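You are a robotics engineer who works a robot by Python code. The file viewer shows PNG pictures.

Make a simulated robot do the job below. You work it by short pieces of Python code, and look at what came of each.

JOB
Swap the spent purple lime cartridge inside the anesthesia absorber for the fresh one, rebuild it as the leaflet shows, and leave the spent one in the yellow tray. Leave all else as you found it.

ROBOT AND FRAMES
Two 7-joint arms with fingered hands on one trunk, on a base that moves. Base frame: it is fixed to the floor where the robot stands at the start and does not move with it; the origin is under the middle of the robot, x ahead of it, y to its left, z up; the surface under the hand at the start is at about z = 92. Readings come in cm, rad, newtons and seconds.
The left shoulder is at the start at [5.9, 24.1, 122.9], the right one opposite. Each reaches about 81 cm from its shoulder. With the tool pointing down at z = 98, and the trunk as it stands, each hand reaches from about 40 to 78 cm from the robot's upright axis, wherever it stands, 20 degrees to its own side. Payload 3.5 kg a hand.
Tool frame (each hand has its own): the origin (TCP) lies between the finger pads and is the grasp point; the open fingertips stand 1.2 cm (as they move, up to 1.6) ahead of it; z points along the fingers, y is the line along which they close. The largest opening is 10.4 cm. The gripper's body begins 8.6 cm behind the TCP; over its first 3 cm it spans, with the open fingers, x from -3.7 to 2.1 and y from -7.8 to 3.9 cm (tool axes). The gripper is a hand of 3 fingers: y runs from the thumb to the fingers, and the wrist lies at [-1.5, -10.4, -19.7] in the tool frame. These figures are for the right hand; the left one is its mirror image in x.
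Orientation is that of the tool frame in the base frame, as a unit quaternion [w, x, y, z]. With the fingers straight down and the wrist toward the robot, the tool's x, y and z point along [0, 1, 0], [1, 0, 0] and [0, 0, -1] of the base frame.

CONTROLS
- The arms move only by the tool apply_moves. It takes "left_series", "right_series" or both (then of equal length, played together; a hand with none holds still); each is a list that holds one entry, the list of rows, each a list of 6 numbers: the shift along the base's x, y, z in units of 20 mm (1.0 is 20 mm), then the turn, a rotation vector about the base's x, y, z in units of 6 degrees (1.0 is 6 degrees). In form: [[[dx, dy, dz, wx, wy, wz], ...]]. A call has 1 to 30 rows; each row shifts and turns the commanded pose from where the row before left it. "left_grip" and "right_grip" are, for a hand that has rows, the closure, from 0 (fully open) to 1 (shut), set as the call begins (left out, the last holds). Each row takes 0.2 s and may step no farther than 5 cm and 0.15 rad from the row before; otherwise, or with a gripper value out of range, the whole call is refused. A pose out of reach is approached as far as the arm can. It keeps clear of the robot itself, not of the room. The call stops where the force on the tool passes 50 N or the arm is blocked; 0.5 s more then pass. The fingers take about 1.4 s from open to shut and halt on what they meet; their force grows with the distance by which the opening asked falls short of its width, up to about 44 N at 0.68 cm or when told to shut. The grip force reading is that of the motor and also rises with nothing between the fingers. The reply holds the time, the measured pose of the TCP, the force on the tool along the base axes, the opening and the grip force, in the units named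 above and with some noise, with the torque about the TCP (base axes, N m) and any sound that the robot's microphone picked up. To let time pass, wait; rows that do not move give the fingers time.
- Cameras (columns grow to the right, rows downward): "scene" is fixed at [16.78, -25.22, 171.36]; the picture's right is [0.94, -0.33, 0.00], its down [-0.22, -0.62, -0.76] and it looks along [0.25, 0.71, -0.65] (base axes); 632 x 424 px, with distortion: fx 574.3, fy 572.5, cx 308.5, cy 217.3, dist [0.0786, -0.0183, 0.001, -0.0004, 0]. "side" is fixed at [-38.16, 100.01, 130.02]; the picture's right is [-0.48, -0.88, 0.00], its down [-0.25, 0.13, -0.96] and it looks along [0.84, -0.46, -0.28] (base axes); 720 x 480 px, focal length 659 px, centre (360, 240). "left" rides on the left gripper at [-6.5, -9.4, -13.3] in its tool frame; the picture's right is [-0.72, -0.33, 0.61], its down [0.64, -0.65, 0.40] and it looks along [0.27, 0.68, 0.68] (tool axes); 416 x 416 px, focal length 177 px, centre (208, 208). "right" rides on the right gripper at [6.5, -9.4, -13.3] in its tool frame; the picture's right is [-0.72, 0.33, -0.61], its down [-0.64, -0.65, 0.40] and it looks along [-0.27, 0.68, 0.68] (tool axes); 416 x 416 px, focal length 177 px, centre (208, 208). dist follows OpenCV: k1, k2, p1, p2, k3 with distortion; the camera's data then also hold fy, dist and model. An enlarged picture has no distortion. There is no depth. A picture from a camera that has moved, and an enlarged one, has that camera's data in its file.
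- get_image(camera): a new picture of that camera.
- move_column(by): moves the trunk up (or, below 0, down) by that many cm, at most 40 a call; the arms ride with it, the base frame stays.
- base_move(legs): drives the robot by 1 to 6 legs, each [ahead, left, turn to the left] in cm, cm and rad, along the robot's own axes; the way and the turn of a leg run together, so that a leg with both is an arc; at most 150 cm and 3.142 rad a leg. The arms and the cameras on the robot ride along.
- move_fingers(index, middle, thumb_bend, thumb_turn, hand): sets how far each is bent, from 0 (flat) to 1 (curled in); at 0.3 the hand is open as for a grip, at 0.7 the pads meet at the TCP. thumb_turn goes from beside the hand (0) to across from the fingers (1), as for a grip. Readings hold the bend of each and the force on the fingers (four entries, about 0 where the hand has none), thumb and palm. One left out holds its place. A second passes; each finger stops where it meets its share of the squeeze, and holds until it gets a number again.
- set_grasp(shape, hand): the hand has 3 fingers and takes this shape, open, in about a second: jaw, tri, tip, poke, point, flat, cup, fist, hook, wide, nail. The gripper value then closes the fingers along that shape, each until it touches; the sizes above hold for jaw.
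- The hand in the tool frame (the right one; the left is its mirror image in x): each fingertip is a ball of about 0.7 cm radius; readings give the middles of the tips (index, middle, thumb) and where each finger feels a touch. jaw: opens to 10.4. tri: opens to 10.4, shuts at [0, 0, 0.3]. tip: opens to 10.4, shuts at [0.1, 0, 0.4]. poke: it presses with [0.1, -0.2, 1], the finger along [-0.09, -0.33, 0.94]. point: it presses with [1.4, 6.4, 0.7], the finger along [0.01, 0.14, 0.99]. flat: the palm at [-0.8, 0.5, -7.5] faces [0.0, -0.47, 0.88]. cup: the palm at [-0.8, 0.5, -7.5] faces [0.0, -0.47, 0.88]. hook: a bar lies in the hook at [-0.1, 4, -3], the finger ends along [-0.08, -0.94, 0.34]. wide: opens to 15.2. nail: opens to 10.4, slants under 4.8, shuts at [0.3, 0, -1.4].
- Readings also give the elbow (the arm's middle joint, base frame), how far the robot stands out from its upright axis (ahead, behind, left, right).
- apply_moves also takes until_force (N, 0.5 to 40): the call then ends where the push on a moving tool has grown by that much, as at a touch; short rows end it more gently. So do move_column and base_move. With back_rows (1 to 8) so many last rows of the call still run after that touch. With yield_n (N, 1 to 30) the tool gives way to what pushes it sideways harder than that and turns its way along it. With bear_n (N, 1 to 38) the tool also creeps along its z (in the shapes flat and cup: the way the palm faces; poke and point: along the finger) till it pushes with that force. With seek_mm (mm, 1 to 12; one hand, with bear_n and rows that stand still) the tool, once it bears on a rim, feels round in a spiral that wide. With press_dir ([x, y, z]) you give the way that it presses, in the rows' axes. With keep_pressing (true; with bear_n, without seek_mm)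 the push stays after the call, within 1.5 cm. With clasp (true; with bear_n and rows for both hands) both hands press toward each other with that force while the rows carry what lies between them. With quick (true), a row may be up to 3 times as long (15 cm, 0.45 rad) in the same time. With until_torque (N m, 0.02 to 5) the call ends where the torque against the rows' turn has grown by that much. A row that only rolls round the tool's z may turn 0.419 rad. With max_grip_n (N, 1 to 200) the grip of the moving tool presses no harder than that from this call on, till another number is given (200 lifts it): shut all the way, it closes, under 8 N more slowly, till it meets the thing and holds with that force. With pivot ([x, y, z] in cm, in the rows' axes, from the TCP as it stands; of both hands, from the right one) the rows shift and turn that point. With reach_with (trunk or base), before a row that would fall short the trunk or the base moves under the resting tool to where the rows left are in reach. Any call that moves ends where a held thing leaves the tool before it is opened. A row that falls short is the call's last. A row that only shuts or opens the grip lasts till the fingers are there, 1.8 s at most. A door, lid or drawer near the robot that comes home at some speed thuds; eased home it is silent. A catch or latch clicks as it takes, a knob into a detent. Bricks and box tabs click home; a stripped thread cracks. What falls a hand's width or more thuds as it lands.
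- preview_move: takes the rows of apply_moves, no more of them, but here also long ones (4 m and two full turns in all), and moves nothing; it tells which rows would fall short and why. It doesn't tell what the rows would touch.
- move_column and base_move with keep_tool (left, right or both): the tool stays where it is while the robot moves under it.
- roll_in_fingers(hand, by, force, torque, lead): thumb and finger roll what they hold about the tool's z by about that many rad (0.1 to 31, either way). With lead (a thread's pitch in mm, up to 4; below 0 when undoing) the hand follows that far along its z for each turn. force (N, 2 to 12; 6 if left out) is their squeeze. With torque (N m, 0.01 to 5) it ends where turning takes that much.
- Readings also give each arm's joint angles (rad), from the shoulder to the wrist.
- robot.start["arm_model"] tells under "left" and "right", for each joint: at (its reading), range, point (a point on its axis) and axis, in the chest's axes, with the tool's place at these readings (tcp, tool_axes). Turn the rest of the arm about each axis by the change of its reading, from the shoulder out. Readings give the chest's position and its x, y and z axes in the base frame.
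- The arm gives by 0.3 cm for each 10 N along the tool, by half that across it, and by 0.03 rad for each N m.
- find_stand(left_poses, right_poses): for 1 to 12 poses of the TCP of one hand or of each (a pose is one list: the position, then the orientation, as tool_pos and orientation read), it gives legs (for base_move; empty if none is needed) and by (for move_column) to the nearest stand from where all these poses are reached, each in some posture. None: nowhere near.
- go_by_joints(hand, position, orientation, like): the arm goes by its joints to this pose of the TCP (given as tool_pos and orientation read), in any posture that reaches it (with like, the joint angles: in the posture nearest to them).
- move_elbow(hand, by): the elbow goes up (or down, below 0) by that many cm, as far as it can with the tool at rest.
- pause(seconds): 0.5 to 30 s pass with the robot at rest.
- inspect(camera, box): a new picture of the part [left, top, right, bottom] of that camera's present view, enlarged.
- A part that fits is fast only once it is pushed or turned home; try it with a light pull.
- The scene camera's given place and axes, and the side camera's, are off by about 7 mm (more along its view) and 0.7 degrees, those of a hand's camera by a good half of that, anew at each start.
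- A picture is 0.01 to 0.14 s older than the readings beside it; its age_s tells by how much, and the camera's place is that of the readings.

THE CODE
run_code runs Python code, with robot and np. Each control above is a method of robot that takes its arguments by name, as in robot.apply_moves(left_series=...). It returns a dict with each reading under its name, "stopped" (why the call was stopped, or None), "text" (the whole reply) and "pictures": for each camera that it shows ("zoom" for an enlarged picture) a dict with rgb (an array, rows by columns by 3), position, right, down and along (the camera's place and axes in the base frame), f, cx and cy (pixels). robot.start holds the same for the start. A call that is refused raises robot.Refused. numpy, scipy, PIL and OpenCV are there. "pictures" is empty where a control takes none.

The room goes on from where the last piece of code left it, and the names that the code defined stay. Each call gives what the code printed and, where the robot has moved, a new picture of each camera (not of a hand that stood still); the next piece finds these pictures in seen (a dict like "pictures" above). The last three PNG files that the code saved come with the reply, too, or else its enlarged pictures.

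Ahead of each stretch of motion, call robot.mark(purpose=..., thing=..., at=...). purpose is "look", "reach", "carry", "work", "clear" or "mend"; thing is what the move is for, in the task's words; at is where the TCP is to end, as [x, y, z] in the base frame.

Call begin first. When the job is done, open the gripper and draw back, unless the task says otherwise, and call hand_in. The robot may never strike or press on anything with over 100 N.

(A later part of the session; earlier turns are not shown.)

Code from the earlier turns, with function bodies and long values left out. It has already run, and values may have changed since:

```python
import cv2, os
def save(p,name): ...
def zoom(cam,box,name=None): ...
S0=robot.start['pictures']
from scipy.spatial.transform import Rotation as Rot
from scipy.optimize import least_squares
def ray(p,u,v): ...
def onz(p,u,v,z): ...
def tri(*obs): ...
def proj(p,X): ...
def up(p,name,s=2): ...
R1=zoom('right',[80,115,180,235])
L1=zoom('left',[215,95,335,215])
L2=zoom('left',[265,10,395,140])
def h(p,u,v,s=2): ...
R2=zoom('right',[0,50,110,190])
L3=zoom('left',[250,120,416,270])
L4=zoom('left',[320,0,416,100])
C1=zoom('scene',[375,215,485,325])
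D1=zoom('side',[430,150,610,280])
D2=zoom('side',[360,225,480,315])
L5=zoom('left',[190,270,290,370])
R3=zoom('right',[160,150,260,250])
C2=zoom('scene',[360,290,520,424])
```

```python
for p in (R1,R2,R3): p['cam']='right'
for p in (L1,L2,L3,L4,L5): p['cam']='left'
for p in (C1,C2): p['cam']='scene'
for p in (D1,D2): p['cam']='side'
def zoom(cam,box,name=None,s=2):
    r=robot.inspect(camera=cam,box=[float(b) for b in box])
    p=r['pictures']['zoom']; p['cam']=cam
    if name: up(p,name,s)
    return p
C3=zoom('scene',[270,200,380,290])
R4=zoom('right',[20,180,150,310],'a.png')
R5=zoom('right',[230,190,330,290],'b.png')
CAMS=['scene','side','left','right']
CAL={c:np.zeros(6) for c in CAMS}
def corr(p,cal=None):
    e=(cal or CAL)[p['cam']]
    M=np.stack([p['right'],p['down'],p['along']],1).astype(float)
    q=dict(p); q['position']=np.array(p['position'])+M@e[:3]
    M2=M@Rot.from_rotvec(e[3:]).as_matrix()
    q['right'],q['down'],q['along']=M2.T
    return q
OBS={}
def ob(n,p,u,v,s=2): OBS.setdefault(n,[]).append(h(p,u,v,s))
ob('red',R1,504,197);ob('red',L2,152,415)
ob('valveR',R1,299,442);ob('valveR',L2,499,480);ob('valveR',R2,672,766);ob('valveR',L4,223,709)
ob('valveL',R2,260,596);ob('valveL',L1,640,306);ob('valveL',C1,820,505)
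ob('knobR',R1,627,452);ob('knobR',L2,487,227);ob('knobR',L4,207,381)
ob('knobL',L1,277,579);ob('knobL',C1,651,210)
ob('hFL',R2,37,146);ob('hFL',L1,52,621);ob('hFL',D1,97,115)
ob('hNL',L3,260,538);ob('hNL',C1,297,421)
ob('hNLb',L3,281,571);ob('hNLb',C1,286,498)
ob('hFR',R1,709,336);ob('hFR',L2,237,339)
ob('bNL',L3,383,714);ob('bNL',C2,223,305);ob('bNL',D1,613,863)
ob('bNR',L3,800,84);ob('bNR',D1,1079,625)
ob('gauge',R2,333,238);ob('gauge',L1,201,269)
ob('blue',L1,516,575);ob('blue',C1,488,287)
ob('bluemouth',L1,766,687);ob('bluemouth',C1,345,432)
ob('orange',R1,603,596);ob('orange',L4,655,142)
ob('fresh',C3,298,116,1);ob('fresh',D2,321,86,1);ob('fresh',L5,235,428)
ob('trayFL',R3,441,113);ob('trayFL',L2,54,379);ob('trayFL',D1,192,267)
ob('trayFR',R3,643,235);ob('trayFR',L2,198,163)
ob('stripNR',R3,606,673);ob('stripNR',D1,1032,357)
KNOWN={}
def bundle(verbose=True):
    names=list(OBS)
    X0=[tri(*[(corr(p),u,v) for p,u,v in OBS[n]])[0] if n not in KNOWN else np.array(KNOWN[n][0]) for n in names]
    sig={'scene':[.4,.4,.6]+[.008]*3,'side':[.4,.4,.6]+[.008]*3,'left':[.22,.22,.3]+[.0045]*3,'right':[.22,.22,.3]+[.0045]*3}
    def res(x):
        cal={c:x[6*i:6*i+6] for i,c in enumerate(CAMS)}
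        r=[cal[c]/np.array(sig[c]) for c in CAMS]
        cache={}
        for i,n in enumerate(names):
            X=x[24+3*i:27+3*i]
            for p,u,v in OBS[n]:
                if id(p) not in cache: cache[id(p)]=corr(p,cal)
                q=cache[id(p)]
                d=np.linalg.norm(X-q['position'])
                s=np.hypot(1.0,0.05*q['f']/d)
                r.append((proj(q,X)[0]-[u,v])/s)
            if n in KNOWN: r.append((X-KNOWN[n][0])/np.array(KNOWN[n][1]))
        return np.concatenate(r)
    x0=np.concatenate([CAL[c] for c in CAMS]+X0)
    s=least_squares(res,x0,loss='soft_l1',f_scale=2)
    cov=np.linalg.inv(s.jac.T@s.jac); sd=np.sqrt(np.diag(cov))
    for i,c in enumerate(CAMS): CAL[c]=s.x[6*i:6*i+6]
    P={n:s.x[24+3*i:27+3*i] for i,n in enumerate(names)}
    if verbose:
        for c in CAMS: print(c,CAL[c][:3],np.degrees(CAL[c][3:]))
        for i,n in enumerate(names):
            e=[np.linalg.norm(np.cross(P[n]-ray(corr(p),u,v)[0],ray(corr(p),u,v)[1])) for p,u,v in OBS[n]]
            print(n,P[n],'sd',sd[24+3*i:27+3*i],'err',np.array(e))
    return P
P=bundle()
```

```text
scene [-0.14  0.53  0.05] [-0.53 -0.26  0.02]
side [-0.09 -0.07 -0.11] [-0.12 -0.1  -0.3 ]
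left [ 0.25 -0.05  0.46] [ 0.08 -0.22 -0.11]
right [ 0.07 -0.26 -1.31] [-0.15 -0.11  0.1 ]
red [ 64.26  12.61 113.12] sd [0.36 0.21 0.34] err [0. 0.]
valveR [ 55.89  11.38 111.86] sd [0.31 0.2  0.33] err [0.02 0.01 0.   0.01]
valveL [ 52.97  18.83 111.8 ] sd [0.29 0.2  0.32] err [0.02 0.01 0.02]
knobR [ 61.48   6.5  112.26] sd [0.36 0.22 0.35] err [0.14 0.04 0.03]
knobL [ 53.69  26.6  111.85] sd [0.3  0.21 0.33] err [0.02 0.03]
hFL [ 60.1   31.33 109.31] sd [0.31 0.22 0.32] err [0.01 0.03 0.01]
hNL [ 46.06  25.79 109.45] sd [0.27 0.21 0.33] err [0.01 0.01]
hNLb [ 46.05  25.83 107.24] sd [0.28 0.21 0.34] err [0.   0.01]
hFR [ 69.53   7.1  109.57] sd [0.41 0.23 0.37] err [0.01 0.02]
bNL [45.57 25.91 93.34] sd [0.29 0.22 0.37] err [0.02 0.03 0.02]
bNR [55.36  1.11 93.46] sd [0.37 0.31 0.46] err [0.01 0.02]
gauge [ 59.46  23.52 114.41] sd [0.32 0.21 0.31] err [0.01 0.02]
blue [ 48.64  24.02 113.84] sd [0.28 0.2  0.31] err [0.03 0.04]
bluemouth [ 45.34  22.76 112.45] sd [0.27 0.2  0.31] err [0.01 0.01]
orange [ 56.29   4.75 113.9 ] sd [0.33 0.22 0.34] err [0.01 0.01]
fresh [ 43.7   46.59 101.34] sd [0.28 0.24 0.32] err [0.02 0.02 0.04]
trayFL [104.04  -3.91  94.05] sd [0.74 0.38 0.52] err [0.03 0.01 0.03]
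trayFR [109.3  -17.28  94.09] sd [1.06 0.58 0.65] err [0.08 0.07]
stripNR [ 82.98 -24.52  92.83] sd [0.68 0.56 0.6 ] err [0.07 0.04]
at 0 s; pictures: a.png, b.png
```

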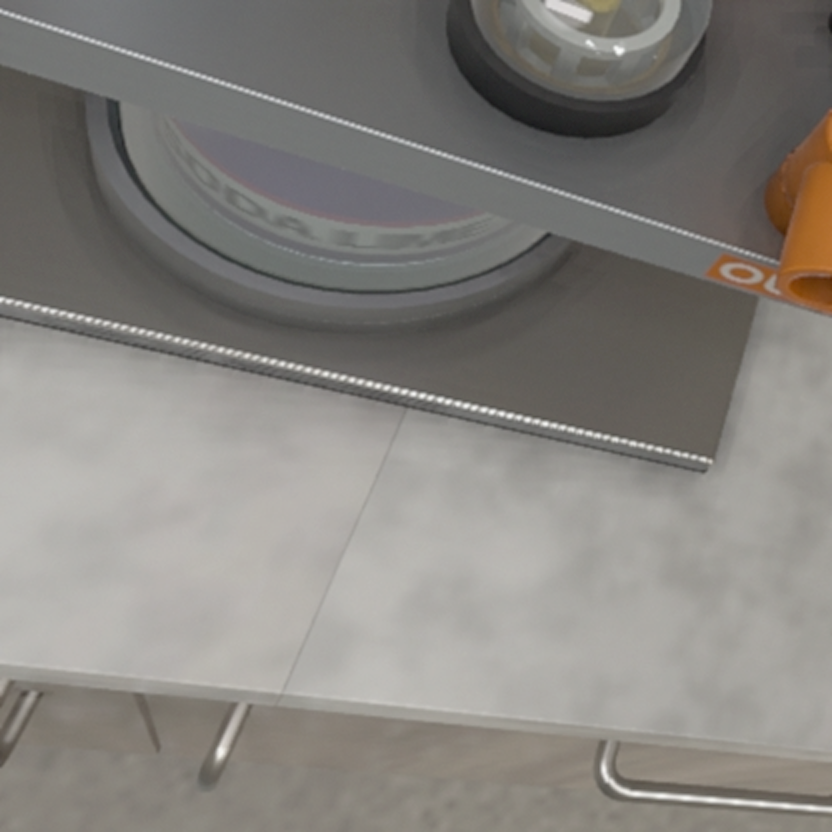

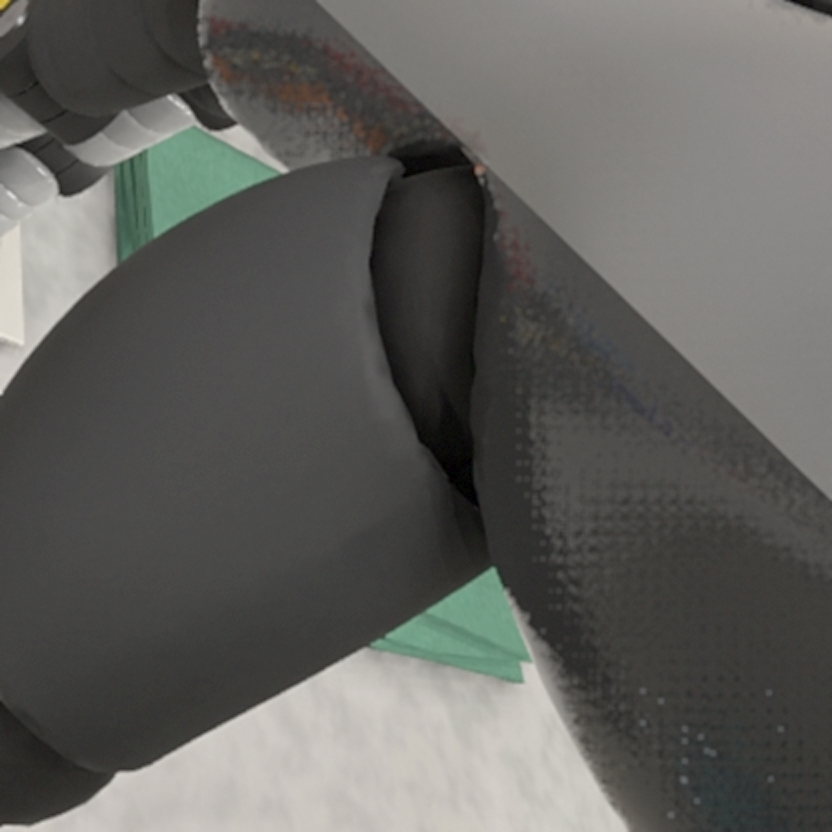

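```python
for k in S0: S0[k]['cam']=k
def ortho(p,z,x0,x1,y0,y1,s=8,grid=10):
    q=corr(p)
    xs=np.arange(x1,x0,-1/s); ys=np.arange(y1,y0,-1/s)
    X,Y=np.meshgrid(xs,ys,indexing='ij')
    Pts=np.stack([X.ravel(),Y.ravel(),np.full(X.size,z)],1)
    uv=proj(q,Pts); dep=(Pts-q['position'])@q['along']; uv[dep<1]=-10
    m=uv.reshape(X.shape+(2,)).astype(np.float32)
    im=cv2.remap(p['rgb'],m[...,0].copy(),m[...,1].copy(),cv2.INTER_CUBIC)
    im=(255*(im/255.)**0.75).astype(np.uint8)
    if grid:
        ov=im.copy()
        for x in np.arange(np.ceil(x0/grid)*grid,x1,grid):
            r=int(round((x1-x)*s)); cv2.line(ov,(0,r),(im.shape[1],r),(255,0,0),1); cv2.putText(im,'%g'%x,(2,r-2),0,.4,(255,255,0),1); cv2.putText(ov,'%g'%x,(2,r-2),0,.4,(255,255,0),1)
        for y in np.arange(np.ceil(y0/grid)*grid,y1,grid):
            c=int(round((y1-y)*s)); cv2.line(ov,(c,0),(c,im.shape[0]),(255,0,0),1); cv2.putText(im,'%g'%y,(c+2,12),0,.4,(255,255,0),1); cv2.putText(ov,'%g'%y,(c+2,12),0,.4,(255,255,0),1)
        im=cv2.addWeighted(im,.65,ov,.35,0)
    return im
save(ortho(S0['right'],92.3,20,130,-70,60),'a.png')
save(ortho(S0['left'],92.3,10,120,-30,100),'b.png')
save(ortho(S0['scene'],92.3,10,120,-10,120),'c.png')
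u=P['hFR']-P['hFL']; print(u,np.linalg.norm(u),np.degrees(np.arctan2(u[0],-u[1])))
u=P['hFL']-P['hNL']; print(u,np.linalg.norm(u),np.degrees(np.arctan2(u[1],u[0])))
u=P['bNR']-P['bNL']; print(u,np.linalg.norm(u),np.degrees(np.arctan2(u[0],-u[1])))
```

```text
[  9.43 -24.23   0.25] 25.999315633688518 21.26835166460776
[14.04  5.54 -0.14] 15.095860271817198 21.537766727790384
[  9.79 -24.81   0.12] 26.666907912457628 21.535235268022813
at 0 s; pictures: a.png, b.png, c.png
```

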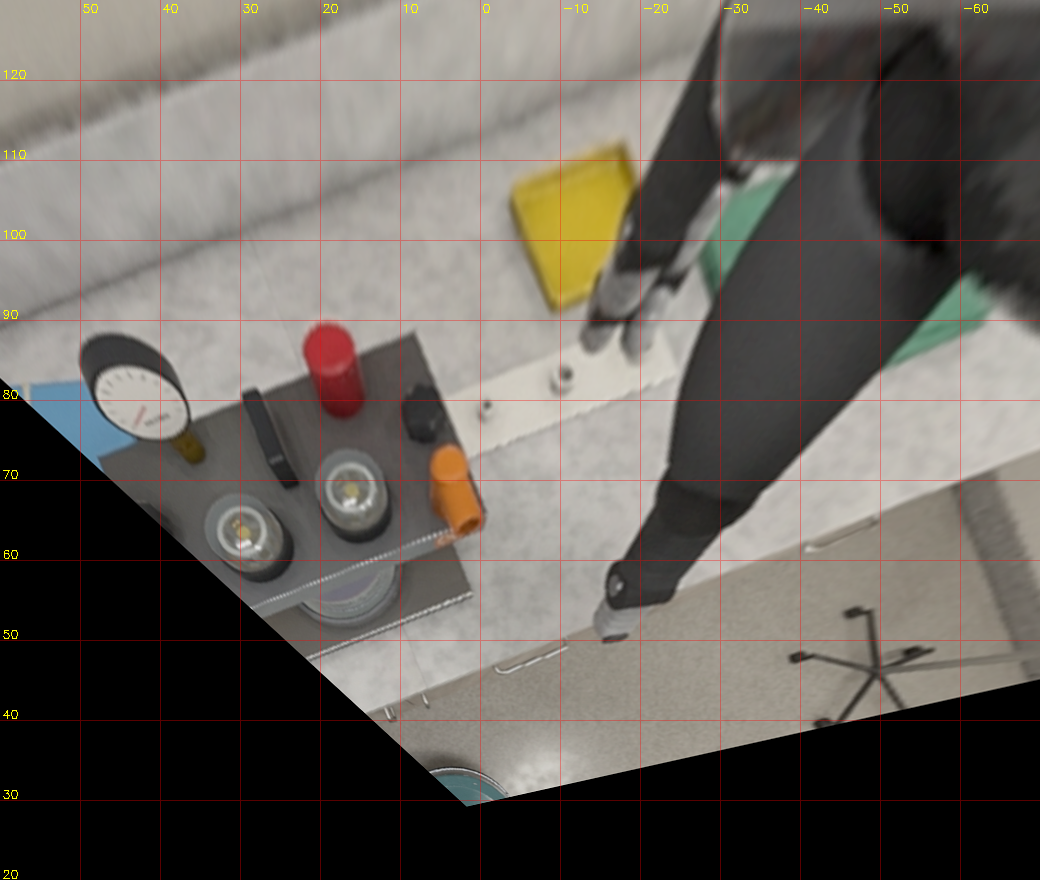

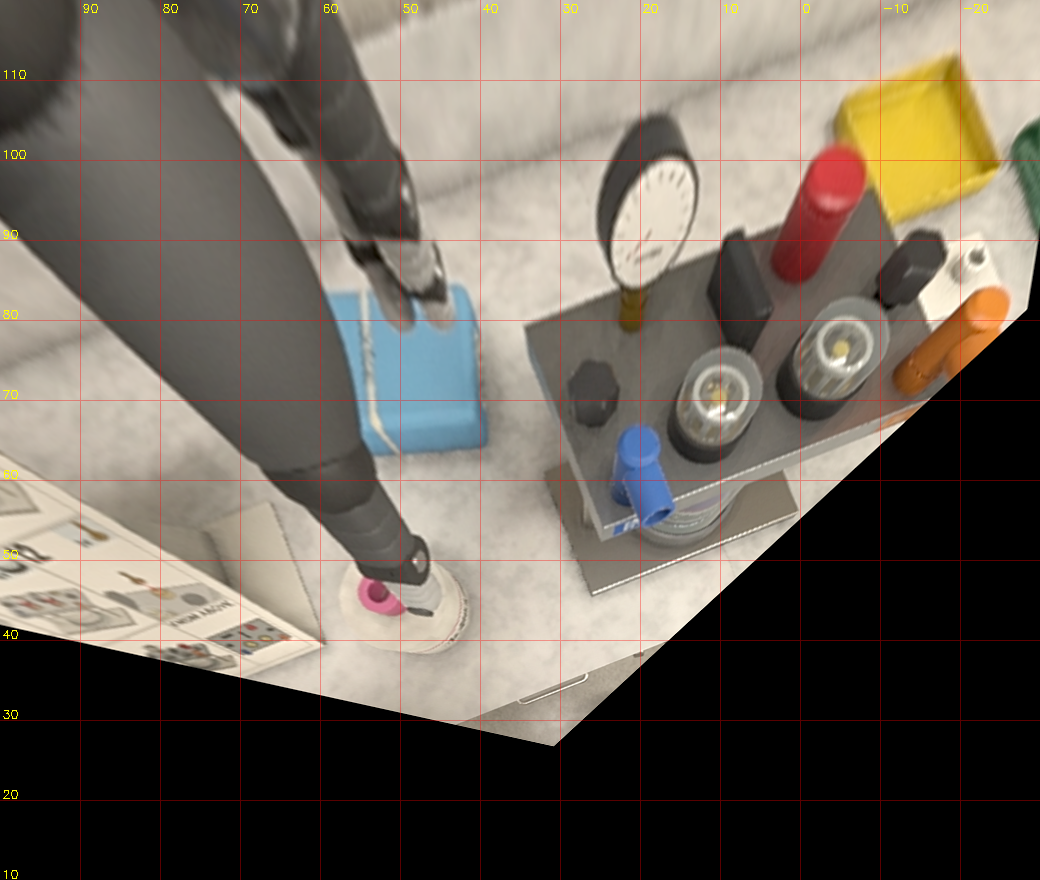

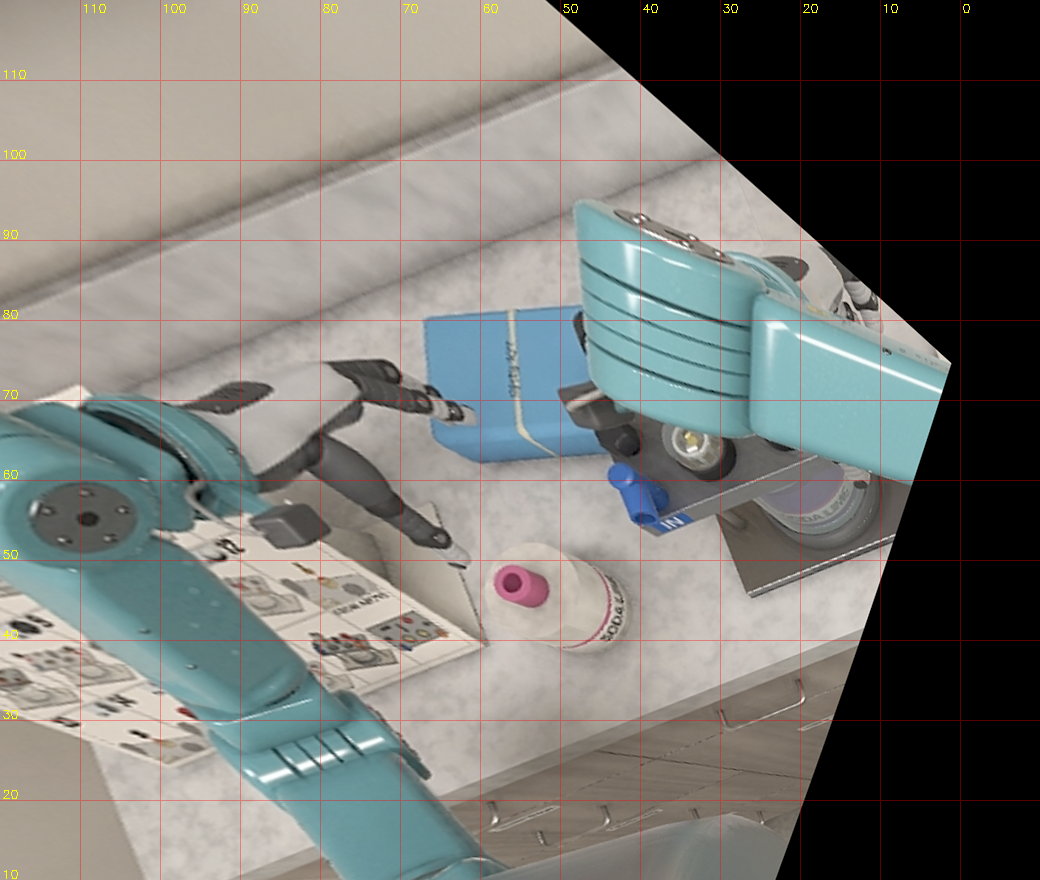

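```python
z=zoom('side',[0,195,120,275],'a.png')
z=zoom('side',[30,255,150,345],'b.png')
z=zoom('side',[210,145,330,225],'c.png')
```

```text
at 0 s; pictures: a.png, b.png, c.png
```

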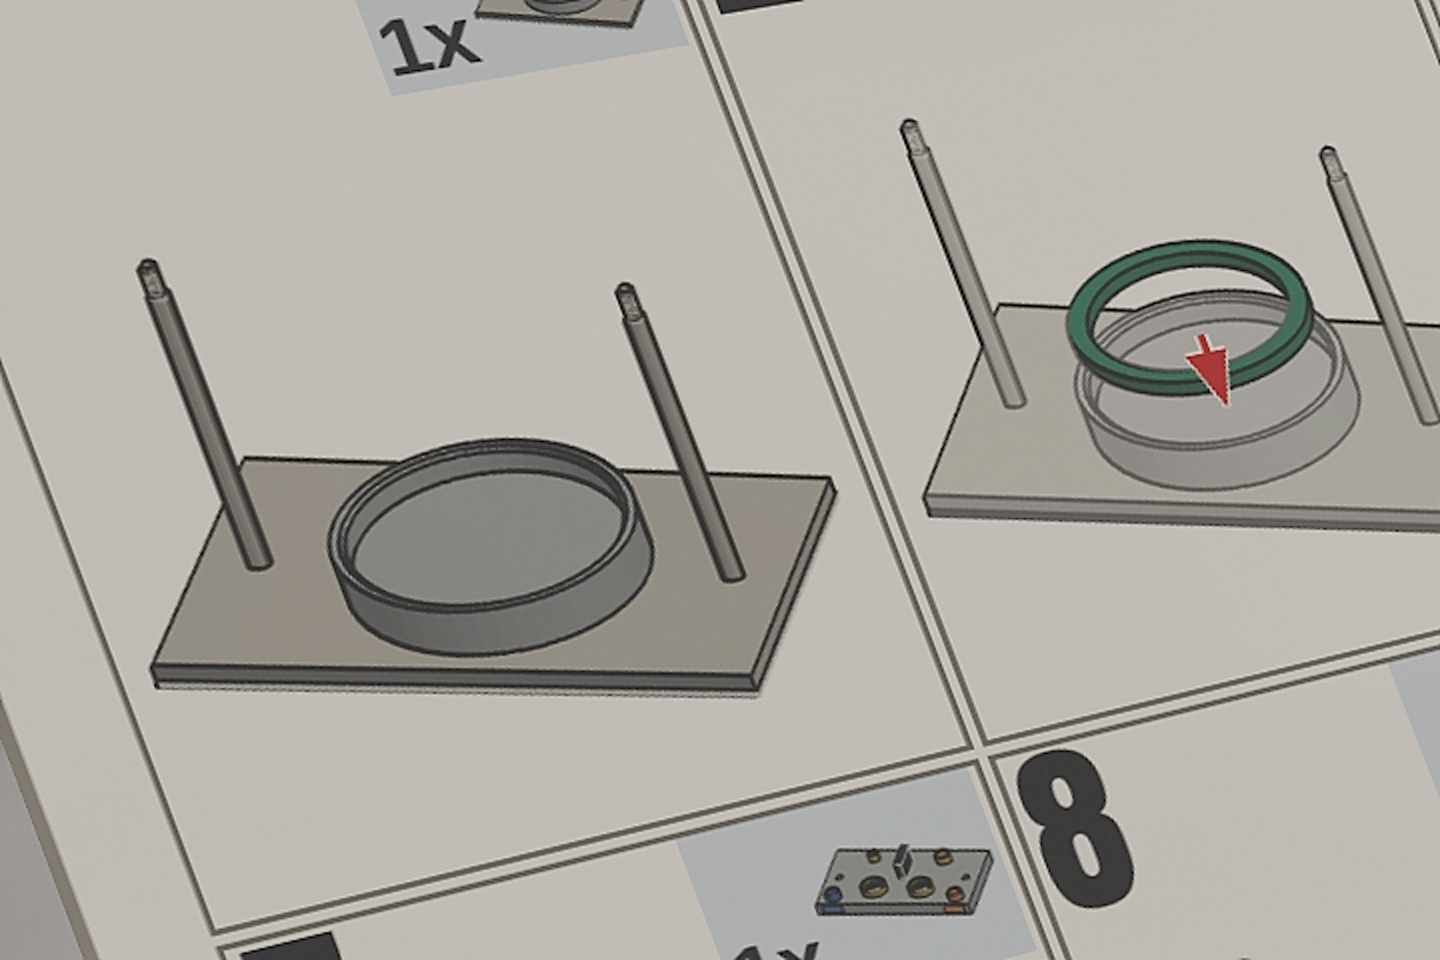

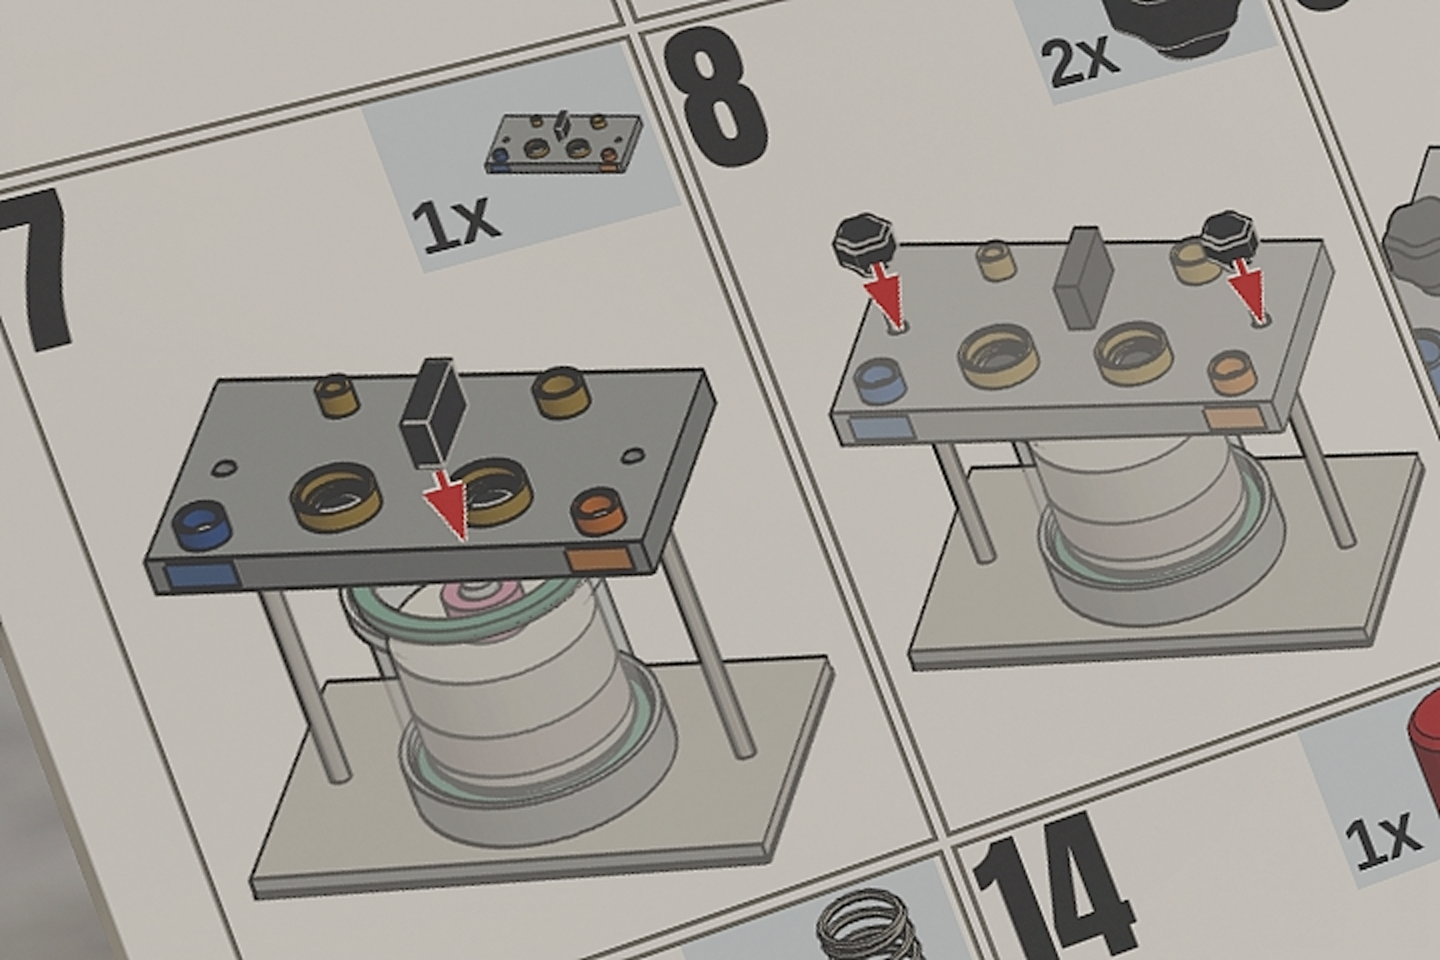

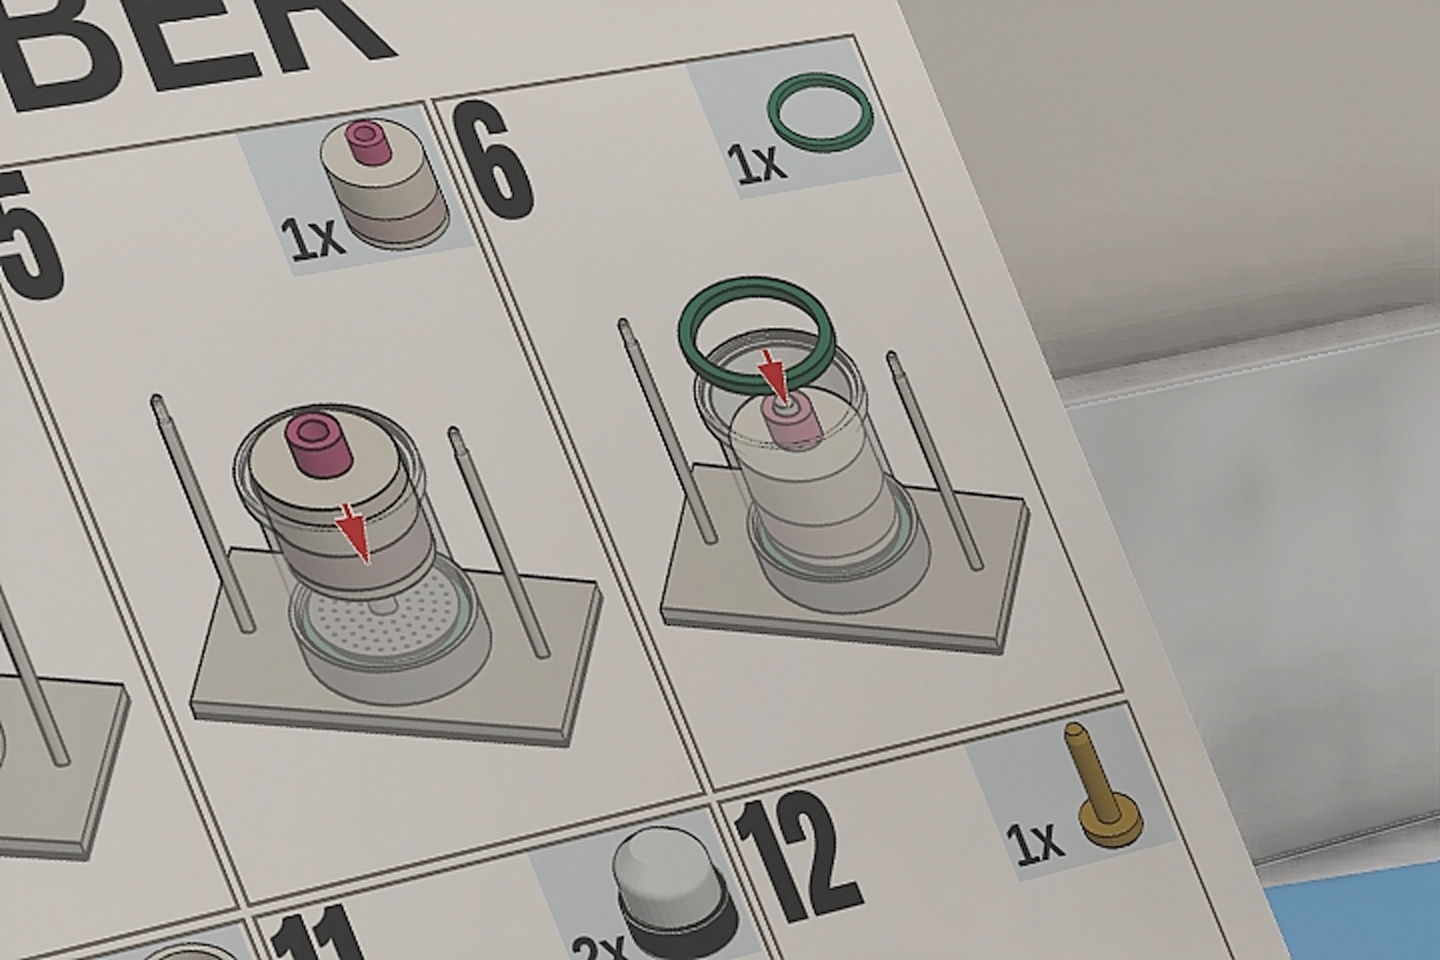

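```python
TH=np.radians(21.45)
A=np.array([np.cos(TH),np.sin(TH),0]);B=np.array([-np.sin(TH),np.cos(TH),0]);Z=np.array([0,0,1.])
def W(a,b,z): return a*A+b*B+z*Z
def L(p): p=np.array(p); return np.array([p@A,p@B,p[2]])
R0=Rot.from_matrix(np.array([[0,1,0],[1,0,0],[0,0,-1.]]).T)
def ori(yaw_deg): # yaw of tool y relative to counter 'ahead'
    return Rot.from_rotvec([0,0,TH+np.radians(yaw_deg)])*R0
def q(R): x=R.as_quat(); return [float(x[3]),float(x[0]),float(x[1]),float(x[2])]
def Rq(w): return Rot.from_quat([w[1],w[2],w[3],w[0]])
for n in P: print(n,L(P[n]))
r=corr(S0['right'])
for uv in [(0,359),(25,366),(42,382),(49,405)]:
    print([np.round(np.linalg.norm(onz(r,*uv,z)[:2]),1) for z in (0,10,20,30)],onz(r,*uv,20))
print('edge',L(onz(corr(R4),141,347,92.3)),L(onz(corr(R4),400,371,92.3)))
for uv in [(441,113),(643,235),(421,338)]: print('tray',L(onz(corr(R3),uv[0]/2,uv[1]/2,94.05)))
print('tray',L(onz(corr(L2),484/2,58/2,94.05)))
def pose(a,b,z,yaw): return list(map(float,W(a,b,z)))+q(ori(yaw))
rp=[pose(59.7,-16.4,111,80),pose(61,-5.6,111,90),pose(55,-42,96,90),pose(88.5,-49,101,0),pose(59.7,-5.6,104,40),pose(59.7,-5.6,120,40)]
lp=[pose(59.7,5.2,111,-80),pose(57.7,27.4,100,-20),pose(59.7,-5.6,120,-40),pose(55,14,94,-80)]
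f=robot.find_stand(left_poses=lp,right_poses=rp); print(f['text'])
f=robot.find_stand(right_poses=[rp[3]]); print(f['text'])
print(robot.start['arm_model'])
```

```text
red [ 64.42 -11.76 113.12]
valveR [ 56.18  -9.85 111.86]
valveL [ 56.19  -1.85 111.8 ]
knobR [ 59.6  -16.43 112.26]
knobL [ 59.7    5.13 111.85]
hFL [ 67.39   7.18 109.31]
hNL [ 52.3    7.16 109.45]
hNLb [ 52.31   7.2  107.24]
hFR [ 67.31 -18.82 109.57]
bNL [51.89  7.45 93.34]
bNR [ 51.93 -19.21  93.46]
gauge [ 63.94   0.15 114.41]
blue [ 54.05   4.57 113.84]
bluemouth [ 50.53   4.6  112.45]
orange [ 54.13 -16.16 113.9 ]
fresh [ 57.71  27.38 101.34]
trayFL [ 95.4  -41.69  94.05]
trayFR [ 95.41 -56.05  94.09]
stripNR [ 68.27 -53.17  92.83]
[np.float64(21.5), np.float64(22.8), np.float64(24.2), np.float64(25.5)] [22.87  7.82 20.  ]
[np.float64(20.8), np.float64(22.1), np.float64(23.6), np.float64(25.0)] [23.54 -0.89 20.  ]
[np.float64(22.0), np.float64(22.7), np.float64(23.5), np.float64(24.5)] [21.35 -9.9  20.  ]
[np.float64(24.8), np.float64(24.3), np.float64(24.1), np.float64(24.2)] [ 16.68 -17.34  20.  ]
edge [ 43.33 -10.02  92.3 ] [ 43.56 -25.11  92.3 ]
tray [ 95.34 -41.71  94.05]
tray [ 95.59 -56.2   94.05]
tray [ 80.57 -41.02  94.05]
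tray [ 81.05 -55.93  94.05]
legs: [[22.5, -7.5, 0.0], [0.0, 0.0, 0.524]]
by: 0.0
legs: [[30.0, -22.5, 0.0], [0.0, 0.0, 0.524]]
by: -10.0
{'left': {'at': [1.1287, 0.92747, -0.24086, 2.06961, 1.10706, -2.00783, 0.59568], 'range': [[-1.15192, 2.96706], [-0.40143, 2.56563], [-2.56563, 2.56563], [0.03491, 2.51327], [-2.86234, 2.86234], [-2.00713, 2.00713], [-3.00197, 3.00197]], 'point': [[2.0, 17.35, 0.0], [2.0, 24.05, 0.0], [6.91, 31.29, -2.32], [20.04, 47.77, -5.45], [24.51, 45.06, 2.32], [29.37, 35.44, 17.87], [33.14, 35.44, 13.87]], 'axis': [[0.0, -1.0, 0.0], [0.4278, 0.0, 0.9039], [-0.5422, -0.8001, 0.2567], [0.6002, -0.5826, -0.548], [-0.2569, 0.5084, -0.8219], [-0.409, -0.8277, -0.3842], [-0.6846, 0.0, 0.729]], 'slides': [False, False, False, False, False, False, False], 'tcp': [41.89, 33.93, -0.61], 'tool_axes': [[0.0, 1.0, 0.0001], [0.9941, 0.0, 0.108], [0.108, 0.0001, -0.9941]]}, 'right': {'at': [1.71758, 0.13439, -0.98105, 1.62804, 0.92886, -2.00992, 1.15977], 'range': [[-1.15192, 2.96706], [-0.40143, 2.56563], [-2.56563, 2.56563], [0.03491, 2.51327], [-2.86234, 2.86234], [-2.00713, 2.00713], [-3.00197, 3.00197]], 'point': [[2.0, -17.35, 0.0], [2.0, -24.05, 0.0], [10.87, -25.26, 1.31], [31.65, -25.73, 6.0], [34.22, -18.58, 11.47], [33.71, -2.87, 22.02], [37.47, -2.87, 18.01]], 'axis': [[0.0, -1.0, 0.0], [0.1462, 0.0, -0.9892], [0.9803, -0.134, 0.1449], [-0.1953, -0.5512, 0.8112], [-0.0273, 0.8299, 0.5573], [0.6683, -0.3995, 0.6276], [0.6845, -0.0003, -0.7291]], 'slides': [False, False, False, False, False, False, False], 'tcp': [46.22, -1.37, 3.54], 'tool_axes': [[0.0002, 1.0, -0.0002], [0.9942, -0.0002, 0.1079], [0.1079, -0.0002, -0.9942]]}}
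at 0 s; pictures: scene, side
```

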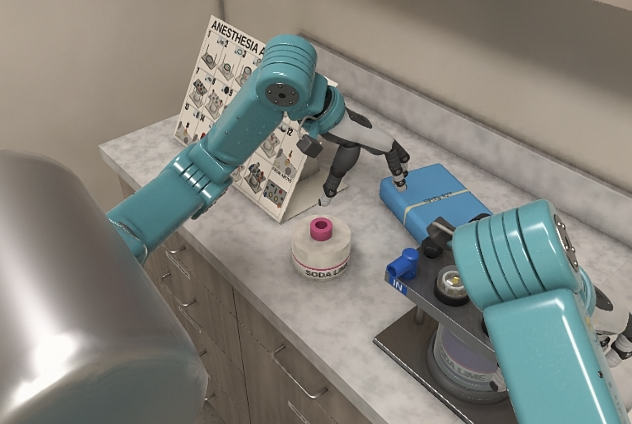

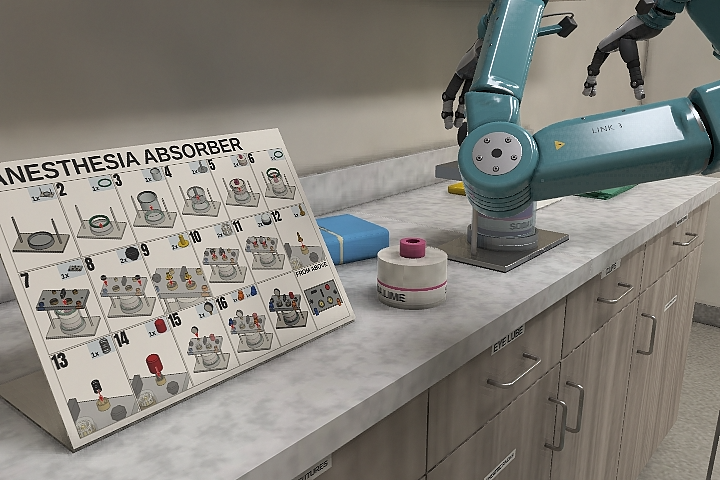

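```python
AM=robot.start['arm_model']
def fk(hand,qq):
    m=AM[hand]; Rm=np.eye(3); t=np.zeros(3); pts=[];axs=[]
    for i in range(7):
        a=np.array(m['axis'][i]);a=a/np.linalg.norm(a);p=np.array(m['point'][i])
        pts.append(Rm@p+t);axs.append(Rm@a)
        Ri=Rot.from_rotvec(a*(qq[i]-m['at'][i])).as_matrix()
        t=Rm@(p-Ri@p)+t; Rm=Rm@Ri
    return Rm@np.array(m['tcp'])+t, Rm@np.array(m['tool_axes']).T, np.array(pts),np.array(axs)
def chest(a0,b0,hd,dz=0):
    Rz=Rot.from_rotvec([0,0,np.radians(hd)]).as_matrix()
    C=np.array(robot.start['chest axes']).T
    return W(a0,b0,0)+Rz@np.array([3.9,0,123.06+dz]),Rz@C
def ik(hand,pos,R,ch,q0=None):
    cp,C=ch; pt=C.T@(np.array(pos)-cp); Rt=C.T@R.as_matrix()
    rg=np.array(AM[hand]['range']); qq=np.array(q0 if q0 is not None else AM['left']['at'],float); qq=np.clip(qq,rg[:,0]+.05,rg[:,1]-.05)
    for it in range(120):
        p,Rm,pts,axs=fk(hand,qq)
        e=np.concatenate([(pt-p)/30,Rot.from_matrix(Rt@Rm.T).as_rotvec()])
        J=np.concatenate([np.cross(axs,p-pts).T/30,axs.T])
        Ji=J.T@np.linalg.inv(J@J.T+1e-3*np.eye(6))
        g=1/np.maximum(qq-rg[:,0],.02)**2-1/np.maximum(rg[:,1]-qq,.02)**2
        n=(np.eye(7)-np.linalg.pinv(J)@J)@g; n=n*min(.03,.05/(np.linalg.norm(n)+1e-9))*(it<100)
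        d=Ji@e; d*=min(1,.3/(np.abs(d).max()+1e-9))
        qq=np.clip(qq+d+n,rg[:,0],rg[:,1])
    return qq,np.linalg.norm(e[:3])*30,np.linalg.norm(e[3:]),np.minimum(qq-rg[:,0],rg[:,1]-qq).min(),L(cp+C@pts[3])
tests=[('right',59.7,-16.4,111,70),('right',59.7,-16.4,117,70),('right',61,-5.6,111,90),('right',61,-5.6,118,90),('right',55,-42,96,90),('right',87.5,-49,101,0),('right',87.5,-49,106,0),('right',59.7,-5.6,104,40),('right',59.7,-5.6,120,40),
('left',59.7,5.2,111,-70),('left',59.7,5.2,117,-70),('left',57.7,27.4,100,-20),('left',59.7,-5.6,121,-40),('left',59.7,-5.6,104,-40),('left',55,14,94,-70)]
for st in [(15,-18,28,0),(15,-18,28,8)]:
    print(st); ch=chest(*st)
    for t in tests:
        qq,e1,e2,mg,el=ik(t[0],W(*t[1:4]),ori(t[4]),ch)
        print(t,qq,'err %.2f %.2f marg %.2f'%(e1,e2,mg),el)
```

```text
(15, -18, 28, 0)
('right', 59.7, -16.4, 111, 70) [ 1.68  0.61 -1.3   1.93  1.52 -1.19  0.24] err 0.00 0.00 marg 0.58 [ 51.46 -53.1  123.56]
('right', 59.7, -16.4, 117, 70) [ 1.82  0.58 -1.28  1.85  1.66 -1.26  0.22] err 0.00 0.00 marg 0.66 [ 51.37 -52.41 127.46]
('right', 61, -5.6, 111, 90) [ 1.69  0.22 -1.32  1.46  1.69 -1.19 -0.23] err 0.00 0.00 marg 0.63 [ 53.87 -41.76 123.8 ]
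('right', 61, -5.6, 118, 90) [ 1.83  0.19 -1.29  1.36  1.81 -1.28 -0.24] err 0.00 0.00 marg 0.59 [ 53.39 -40.78 128.31]
('right', 55, -42, 96, 90) [ 0.68  1.31 -0.68  2.03  1.84 -1.17 -0.94] err 0.00 0.00 marg 0.48 [ 33.86 -68.89 115.99]
('right', 87.5, -49, 101, 0) [ 1.35  0.66 -0.89  0.94  0.91 -1.15  0.27] err 0.00 0.00 marg 0.86 [ 49.77 -55.04 116.39]
('right', 87.5, -49, 106, 0) [ 1.47  0.67 -0.96  0.94  0.97 -1.22  0.28] err 0.00 0.00 marg 0.78 [ 50.22 -55.22 119.28]
('right', 59.7, -5.6, 104, 40) [ 1.68  0.22 -1.54  1.82  1.01 -1.28  1.1 ] err 0.00 0.00 marg 0.62 [ 53.89 -41.42 122.83]
('right', 59.7, -5.6, 120, 40) [ 2.07  0.19 -1.46  1.65  1.45 -1.32  0.95] err 0.00 0.00 marg 0.59 [ 51.5  -40.97 134.64]
('left', 59.7, 5.2, 111, -70) [ 1.56  0.91 -1.14  1.77  1.86 -1.33 -0.47] err 0.00 0.00 marg 0.67 [ 36.07  30.92 121.51]
('left', 59.7, 5.2, 117, -70) [ 1.73  0.87 -1.18  1.69  1.96 -1.41 -0.45] err 0.00 0.00 marg 0.59 [ 36.81  30.29 125.09]
('left', 57.7, 27.4, 100, -20) [ 0.65  1.36 -0.5   1.83  1.49 -1.02 -0.12] err 0.00 0.00 marg 0.68 [ 20.77  36.29 117.65]
('left', 59.7, -5.6, 121, -40) [ 1.96  0.65 -1.31  1.87  1.63 -1.33  0.48] err 0.00 0.00 marg 0.65 [ 40.53  25.38 130.65]
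('left', 59.7, -5.6, 104, -40) [ 1.5   0.72 -1.33  2.06  1.18 -1.18  0.55] err 0.00 0.00 marg 0.45 [ 40.23  26.91 119.11]
('left', 55, 14, 94, -70) [ 0.87  1.13 -0.85  1.83  1.73 -1.16 -0.86] err 0.00 0.00 marg 0.69 [ 26.62  34.09 113.49]
(15, -18, 28, 8)
('right', 59.7, -16.4, 111, 70) [ 1.46  0.62 -1.32  1.97  1.32 -1.12  0.23] err 0.00 0.00 marg 0.54 [ 50.86 -53.5  125.98]
('right', 59.7, -16.4, 117, 70) [ 1.63  0.61 -1.31  1.95  1.47 -1.17  0.24] err 0.00 0.00 marg 0.56 [ 51.39 -53.25 130.21]
('right', 61, -5.6, 111, 90) [ 1.51  0.24 -1.35  1.5   1.55 -1.11 -0.25] err 0.00 0.00 marg 0.64 [ 53.56 -42.23 126.5 ]
('right', 61, -5.6, 118, 90) [ 1.67  0.23 -1.32  1.47  1.67 -1.18 -0.23] err 0.00 0.00 marg 0.63 [ 53.88 -41.85 131.15]
('right', 55, -42, 96, 90) [ 0.53  1.22 -0.73  1.92  1.73 -1.06 -1.07] err 0.00 0.00 marg 0.59 [ 33.69 -67.9  120.64]
('right', 87.5, -49, 101, 0) [ 1.19  0.59 -0.8   0.85  0.82 -1.01  0.23] err 0.00 0.00 marg 0.82 [ 49.23 -53.56 120.44]
('right', 87.5, -49, 106, 0) [ 1.29  0.64 -0.86  0.92  0.87 -1.1   0.26] err 0.00 0.00 marg 0.89 [ 49.53 -54.66 122.8 ]
('right', 59.7, -5.6, 104, 40) [ 1.41  0.21 -1.52  1.79  0.76 -1.27  1.05] err 0.00 0.00 marg 0.61 [ 52.85 -41.45 122.99]
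('right', 59.7, -5.6, 120, 40) [ 1.89  0.21 -1.51  1.77  1.25 -1.28  1.06] err 0.00 0.00 marg 0.61 [ 53.16 -41.36 137.44]
('left', 59.7, 5.2, 111, -70) [ 1.33  0.92 -1.1   1.81  1.72 -1.23 -0.54] err 0.00 0.00 marg 0.71 [ 34.97  31.06 125.04]
('left', 59.7, 5.2, 117, -70) [ 1.5   0.91 -1.13  1.79  1.82 -1.31 -0.49] err 0.00 0.00 marg 0.70 [ 35.8   31.03 128.36]
('left', 57.7, 27.4, 100, -20) [ 0.48  1.28 -0.51  1.76  1.39 -0.86 -0.18] err 0.00 0.00 marg 0.75 [ 20.74  35.57 122.52]
('left', 59.7, -5.6, 121, -40) [ 1.76  0.7  -1.33  2.    1.43 -1.25  0.53] err 0.00 0.00 marg 0.51 [ 40.72  26.54 133.55]
('left', 59.7, -5.6, 104, -40) [ 1.24  0.7  -1.29  2.03  0.97 -1.12  0.5 ] err 0.00 0.00 marg 0.48 [ 38.76  26.4  120.96]
('left', 55, 14, 94, -70) [ 0.71  1.04 -0.85  1.7   1.65 -1.06 -0.99] err 0.00 0.00 marg 0.81 [ 26.43  32.62 117.83]
at 0 s; pictures: none, as the robot has not moved
```

```python
ST=dict(robot.start)
def show(r,hands=('left','right')):
    global ST
    ST=r
    print('t',r['clock'],'stopped:',r['stopped'])
    for hd in hands:
        R=Rq(r[hd+'_orientation']); y=R.apply([0,1,0]); zt=L(R.apply([0,0,1]))
        print(hd,'L',L(r[hd+'_tool_pos']),'yaw %.1f'%(np.degrees(np.arctan2(y@B,y@A))),'z',np.round(zt,3).tolist(),'F',L(r[hd+'_force']),'M',L(r[hd+'_moment']),'gap',r[hd+'_finger_gap'],'gf',r[hd+'_grip_force'],'ff',r[hd+'_finger forces'])
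        print('   tips',r[hd+'_fingertips'],'q',np.round(r[hd+'_joint angles'],2).tolist())
    ex=[l for l in r['text'].split('\n') if not l.startswith(('left_','right_','clock','trunk travel','robot x','stands out','chest '))]
    if ex: print('  |',' / '.join(ex))
th=np.radians(28)
d=W(14.5,-18,0)[:2]
V=np.array([[np.sin(th),-(1-np.cos(th))],[1-np.cos(th),np.sin(th)]])/th
v=np.linalg.solve(V,d); print(v)
robot.mark(purpose='reach',thing='knobs of the anesthesia absorber',at=[65.0,10.8,121.6])
r=robot.base_move(legs=[[float(v[0]),float(v[1]),float(th)]])
show(r); print(r['robot x, y, heading'],L([*r['robot x, y, heading'][:2],0]))
```

```text
[ 16.88 -16.13]
t 2.1 stopped: None
left L [ 55.38  21.23 118.04] yaw 6.9 z [0.0, 0.0, -1.0] F [ 0.61  0.73 -0.3 ] M [0.04 0.04 0.05] gap 10.37 gf 0.1 ff [0.0, 0.0, 0.0, 0.0, 0.0, 0.1]
   tips [[-0.61, 5.81, 0.36], [1.15, 5.87, 0.41], [-0.02, -5.9, 0.17]] q [1.13, 0.93, -0.24, 2.07, 1.11, -2.01, 0.6]
right L [ 64.35 -13.19 121.54] yaw 7.0 z [-0.002, -0.001, -1.0] F [-1.  -0.9 -0.2] M [0. 0. 0.] gap 10.32 gf 0.0 ff [0.0, 0.0, 0.1, 0.0, 0.0, 0.0]
   tips [[0.62, 5.76, 0.29], [-1.1, 5.9, 0.42], [0.01, -5.83, 0.22]] q [1.72, 0.13, -0.98, 1.63, 0.93, -2.01, 1.16]
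[19.62, -11.28, 0.494] [ 14.14 -17.67   0.  ]
at 2 s; pictures: scene, right, left, side
```

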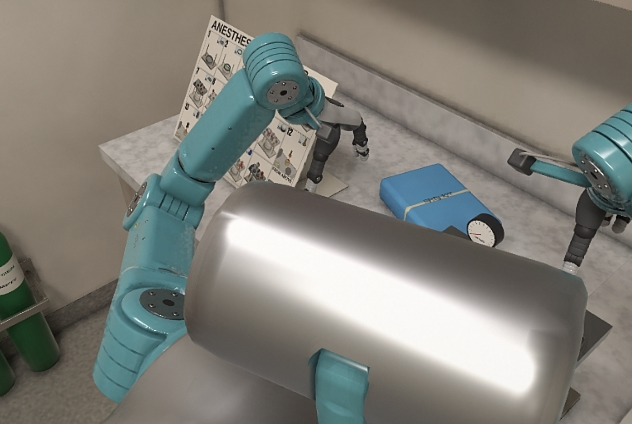

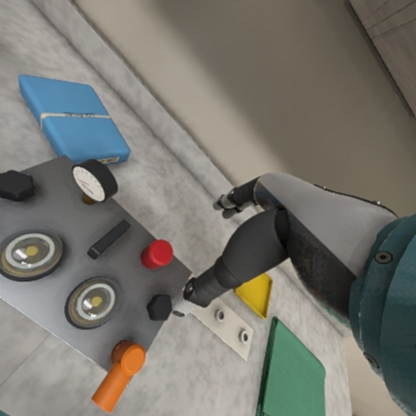

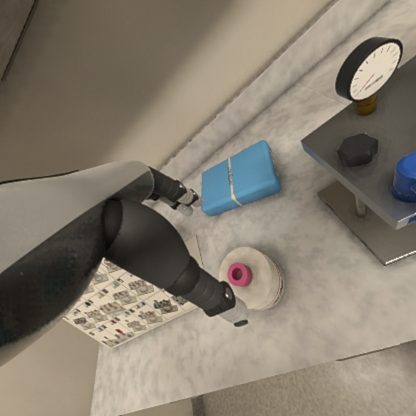

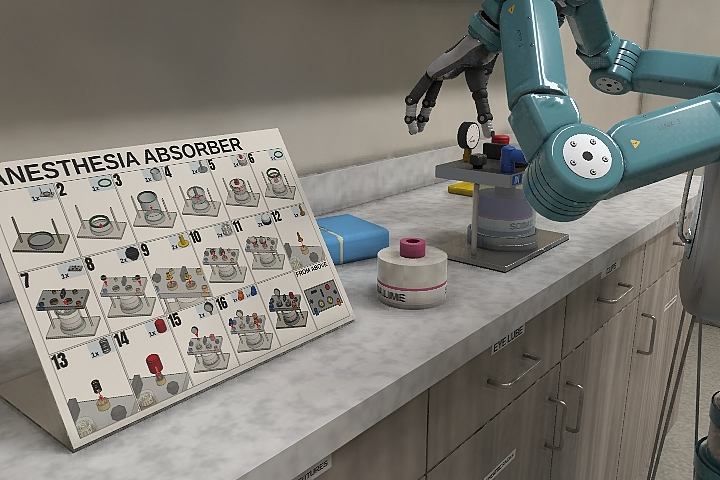

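```python
R6=zoom('right',[80,225,200,345],'a.png')
L6=zoom('left',[295,70,416,191],'b.png')
D3=zoom('side',[425,110,545,200],'c.png')
```

```text
at 2 s; pictures: a.png, b.png, c.png
```

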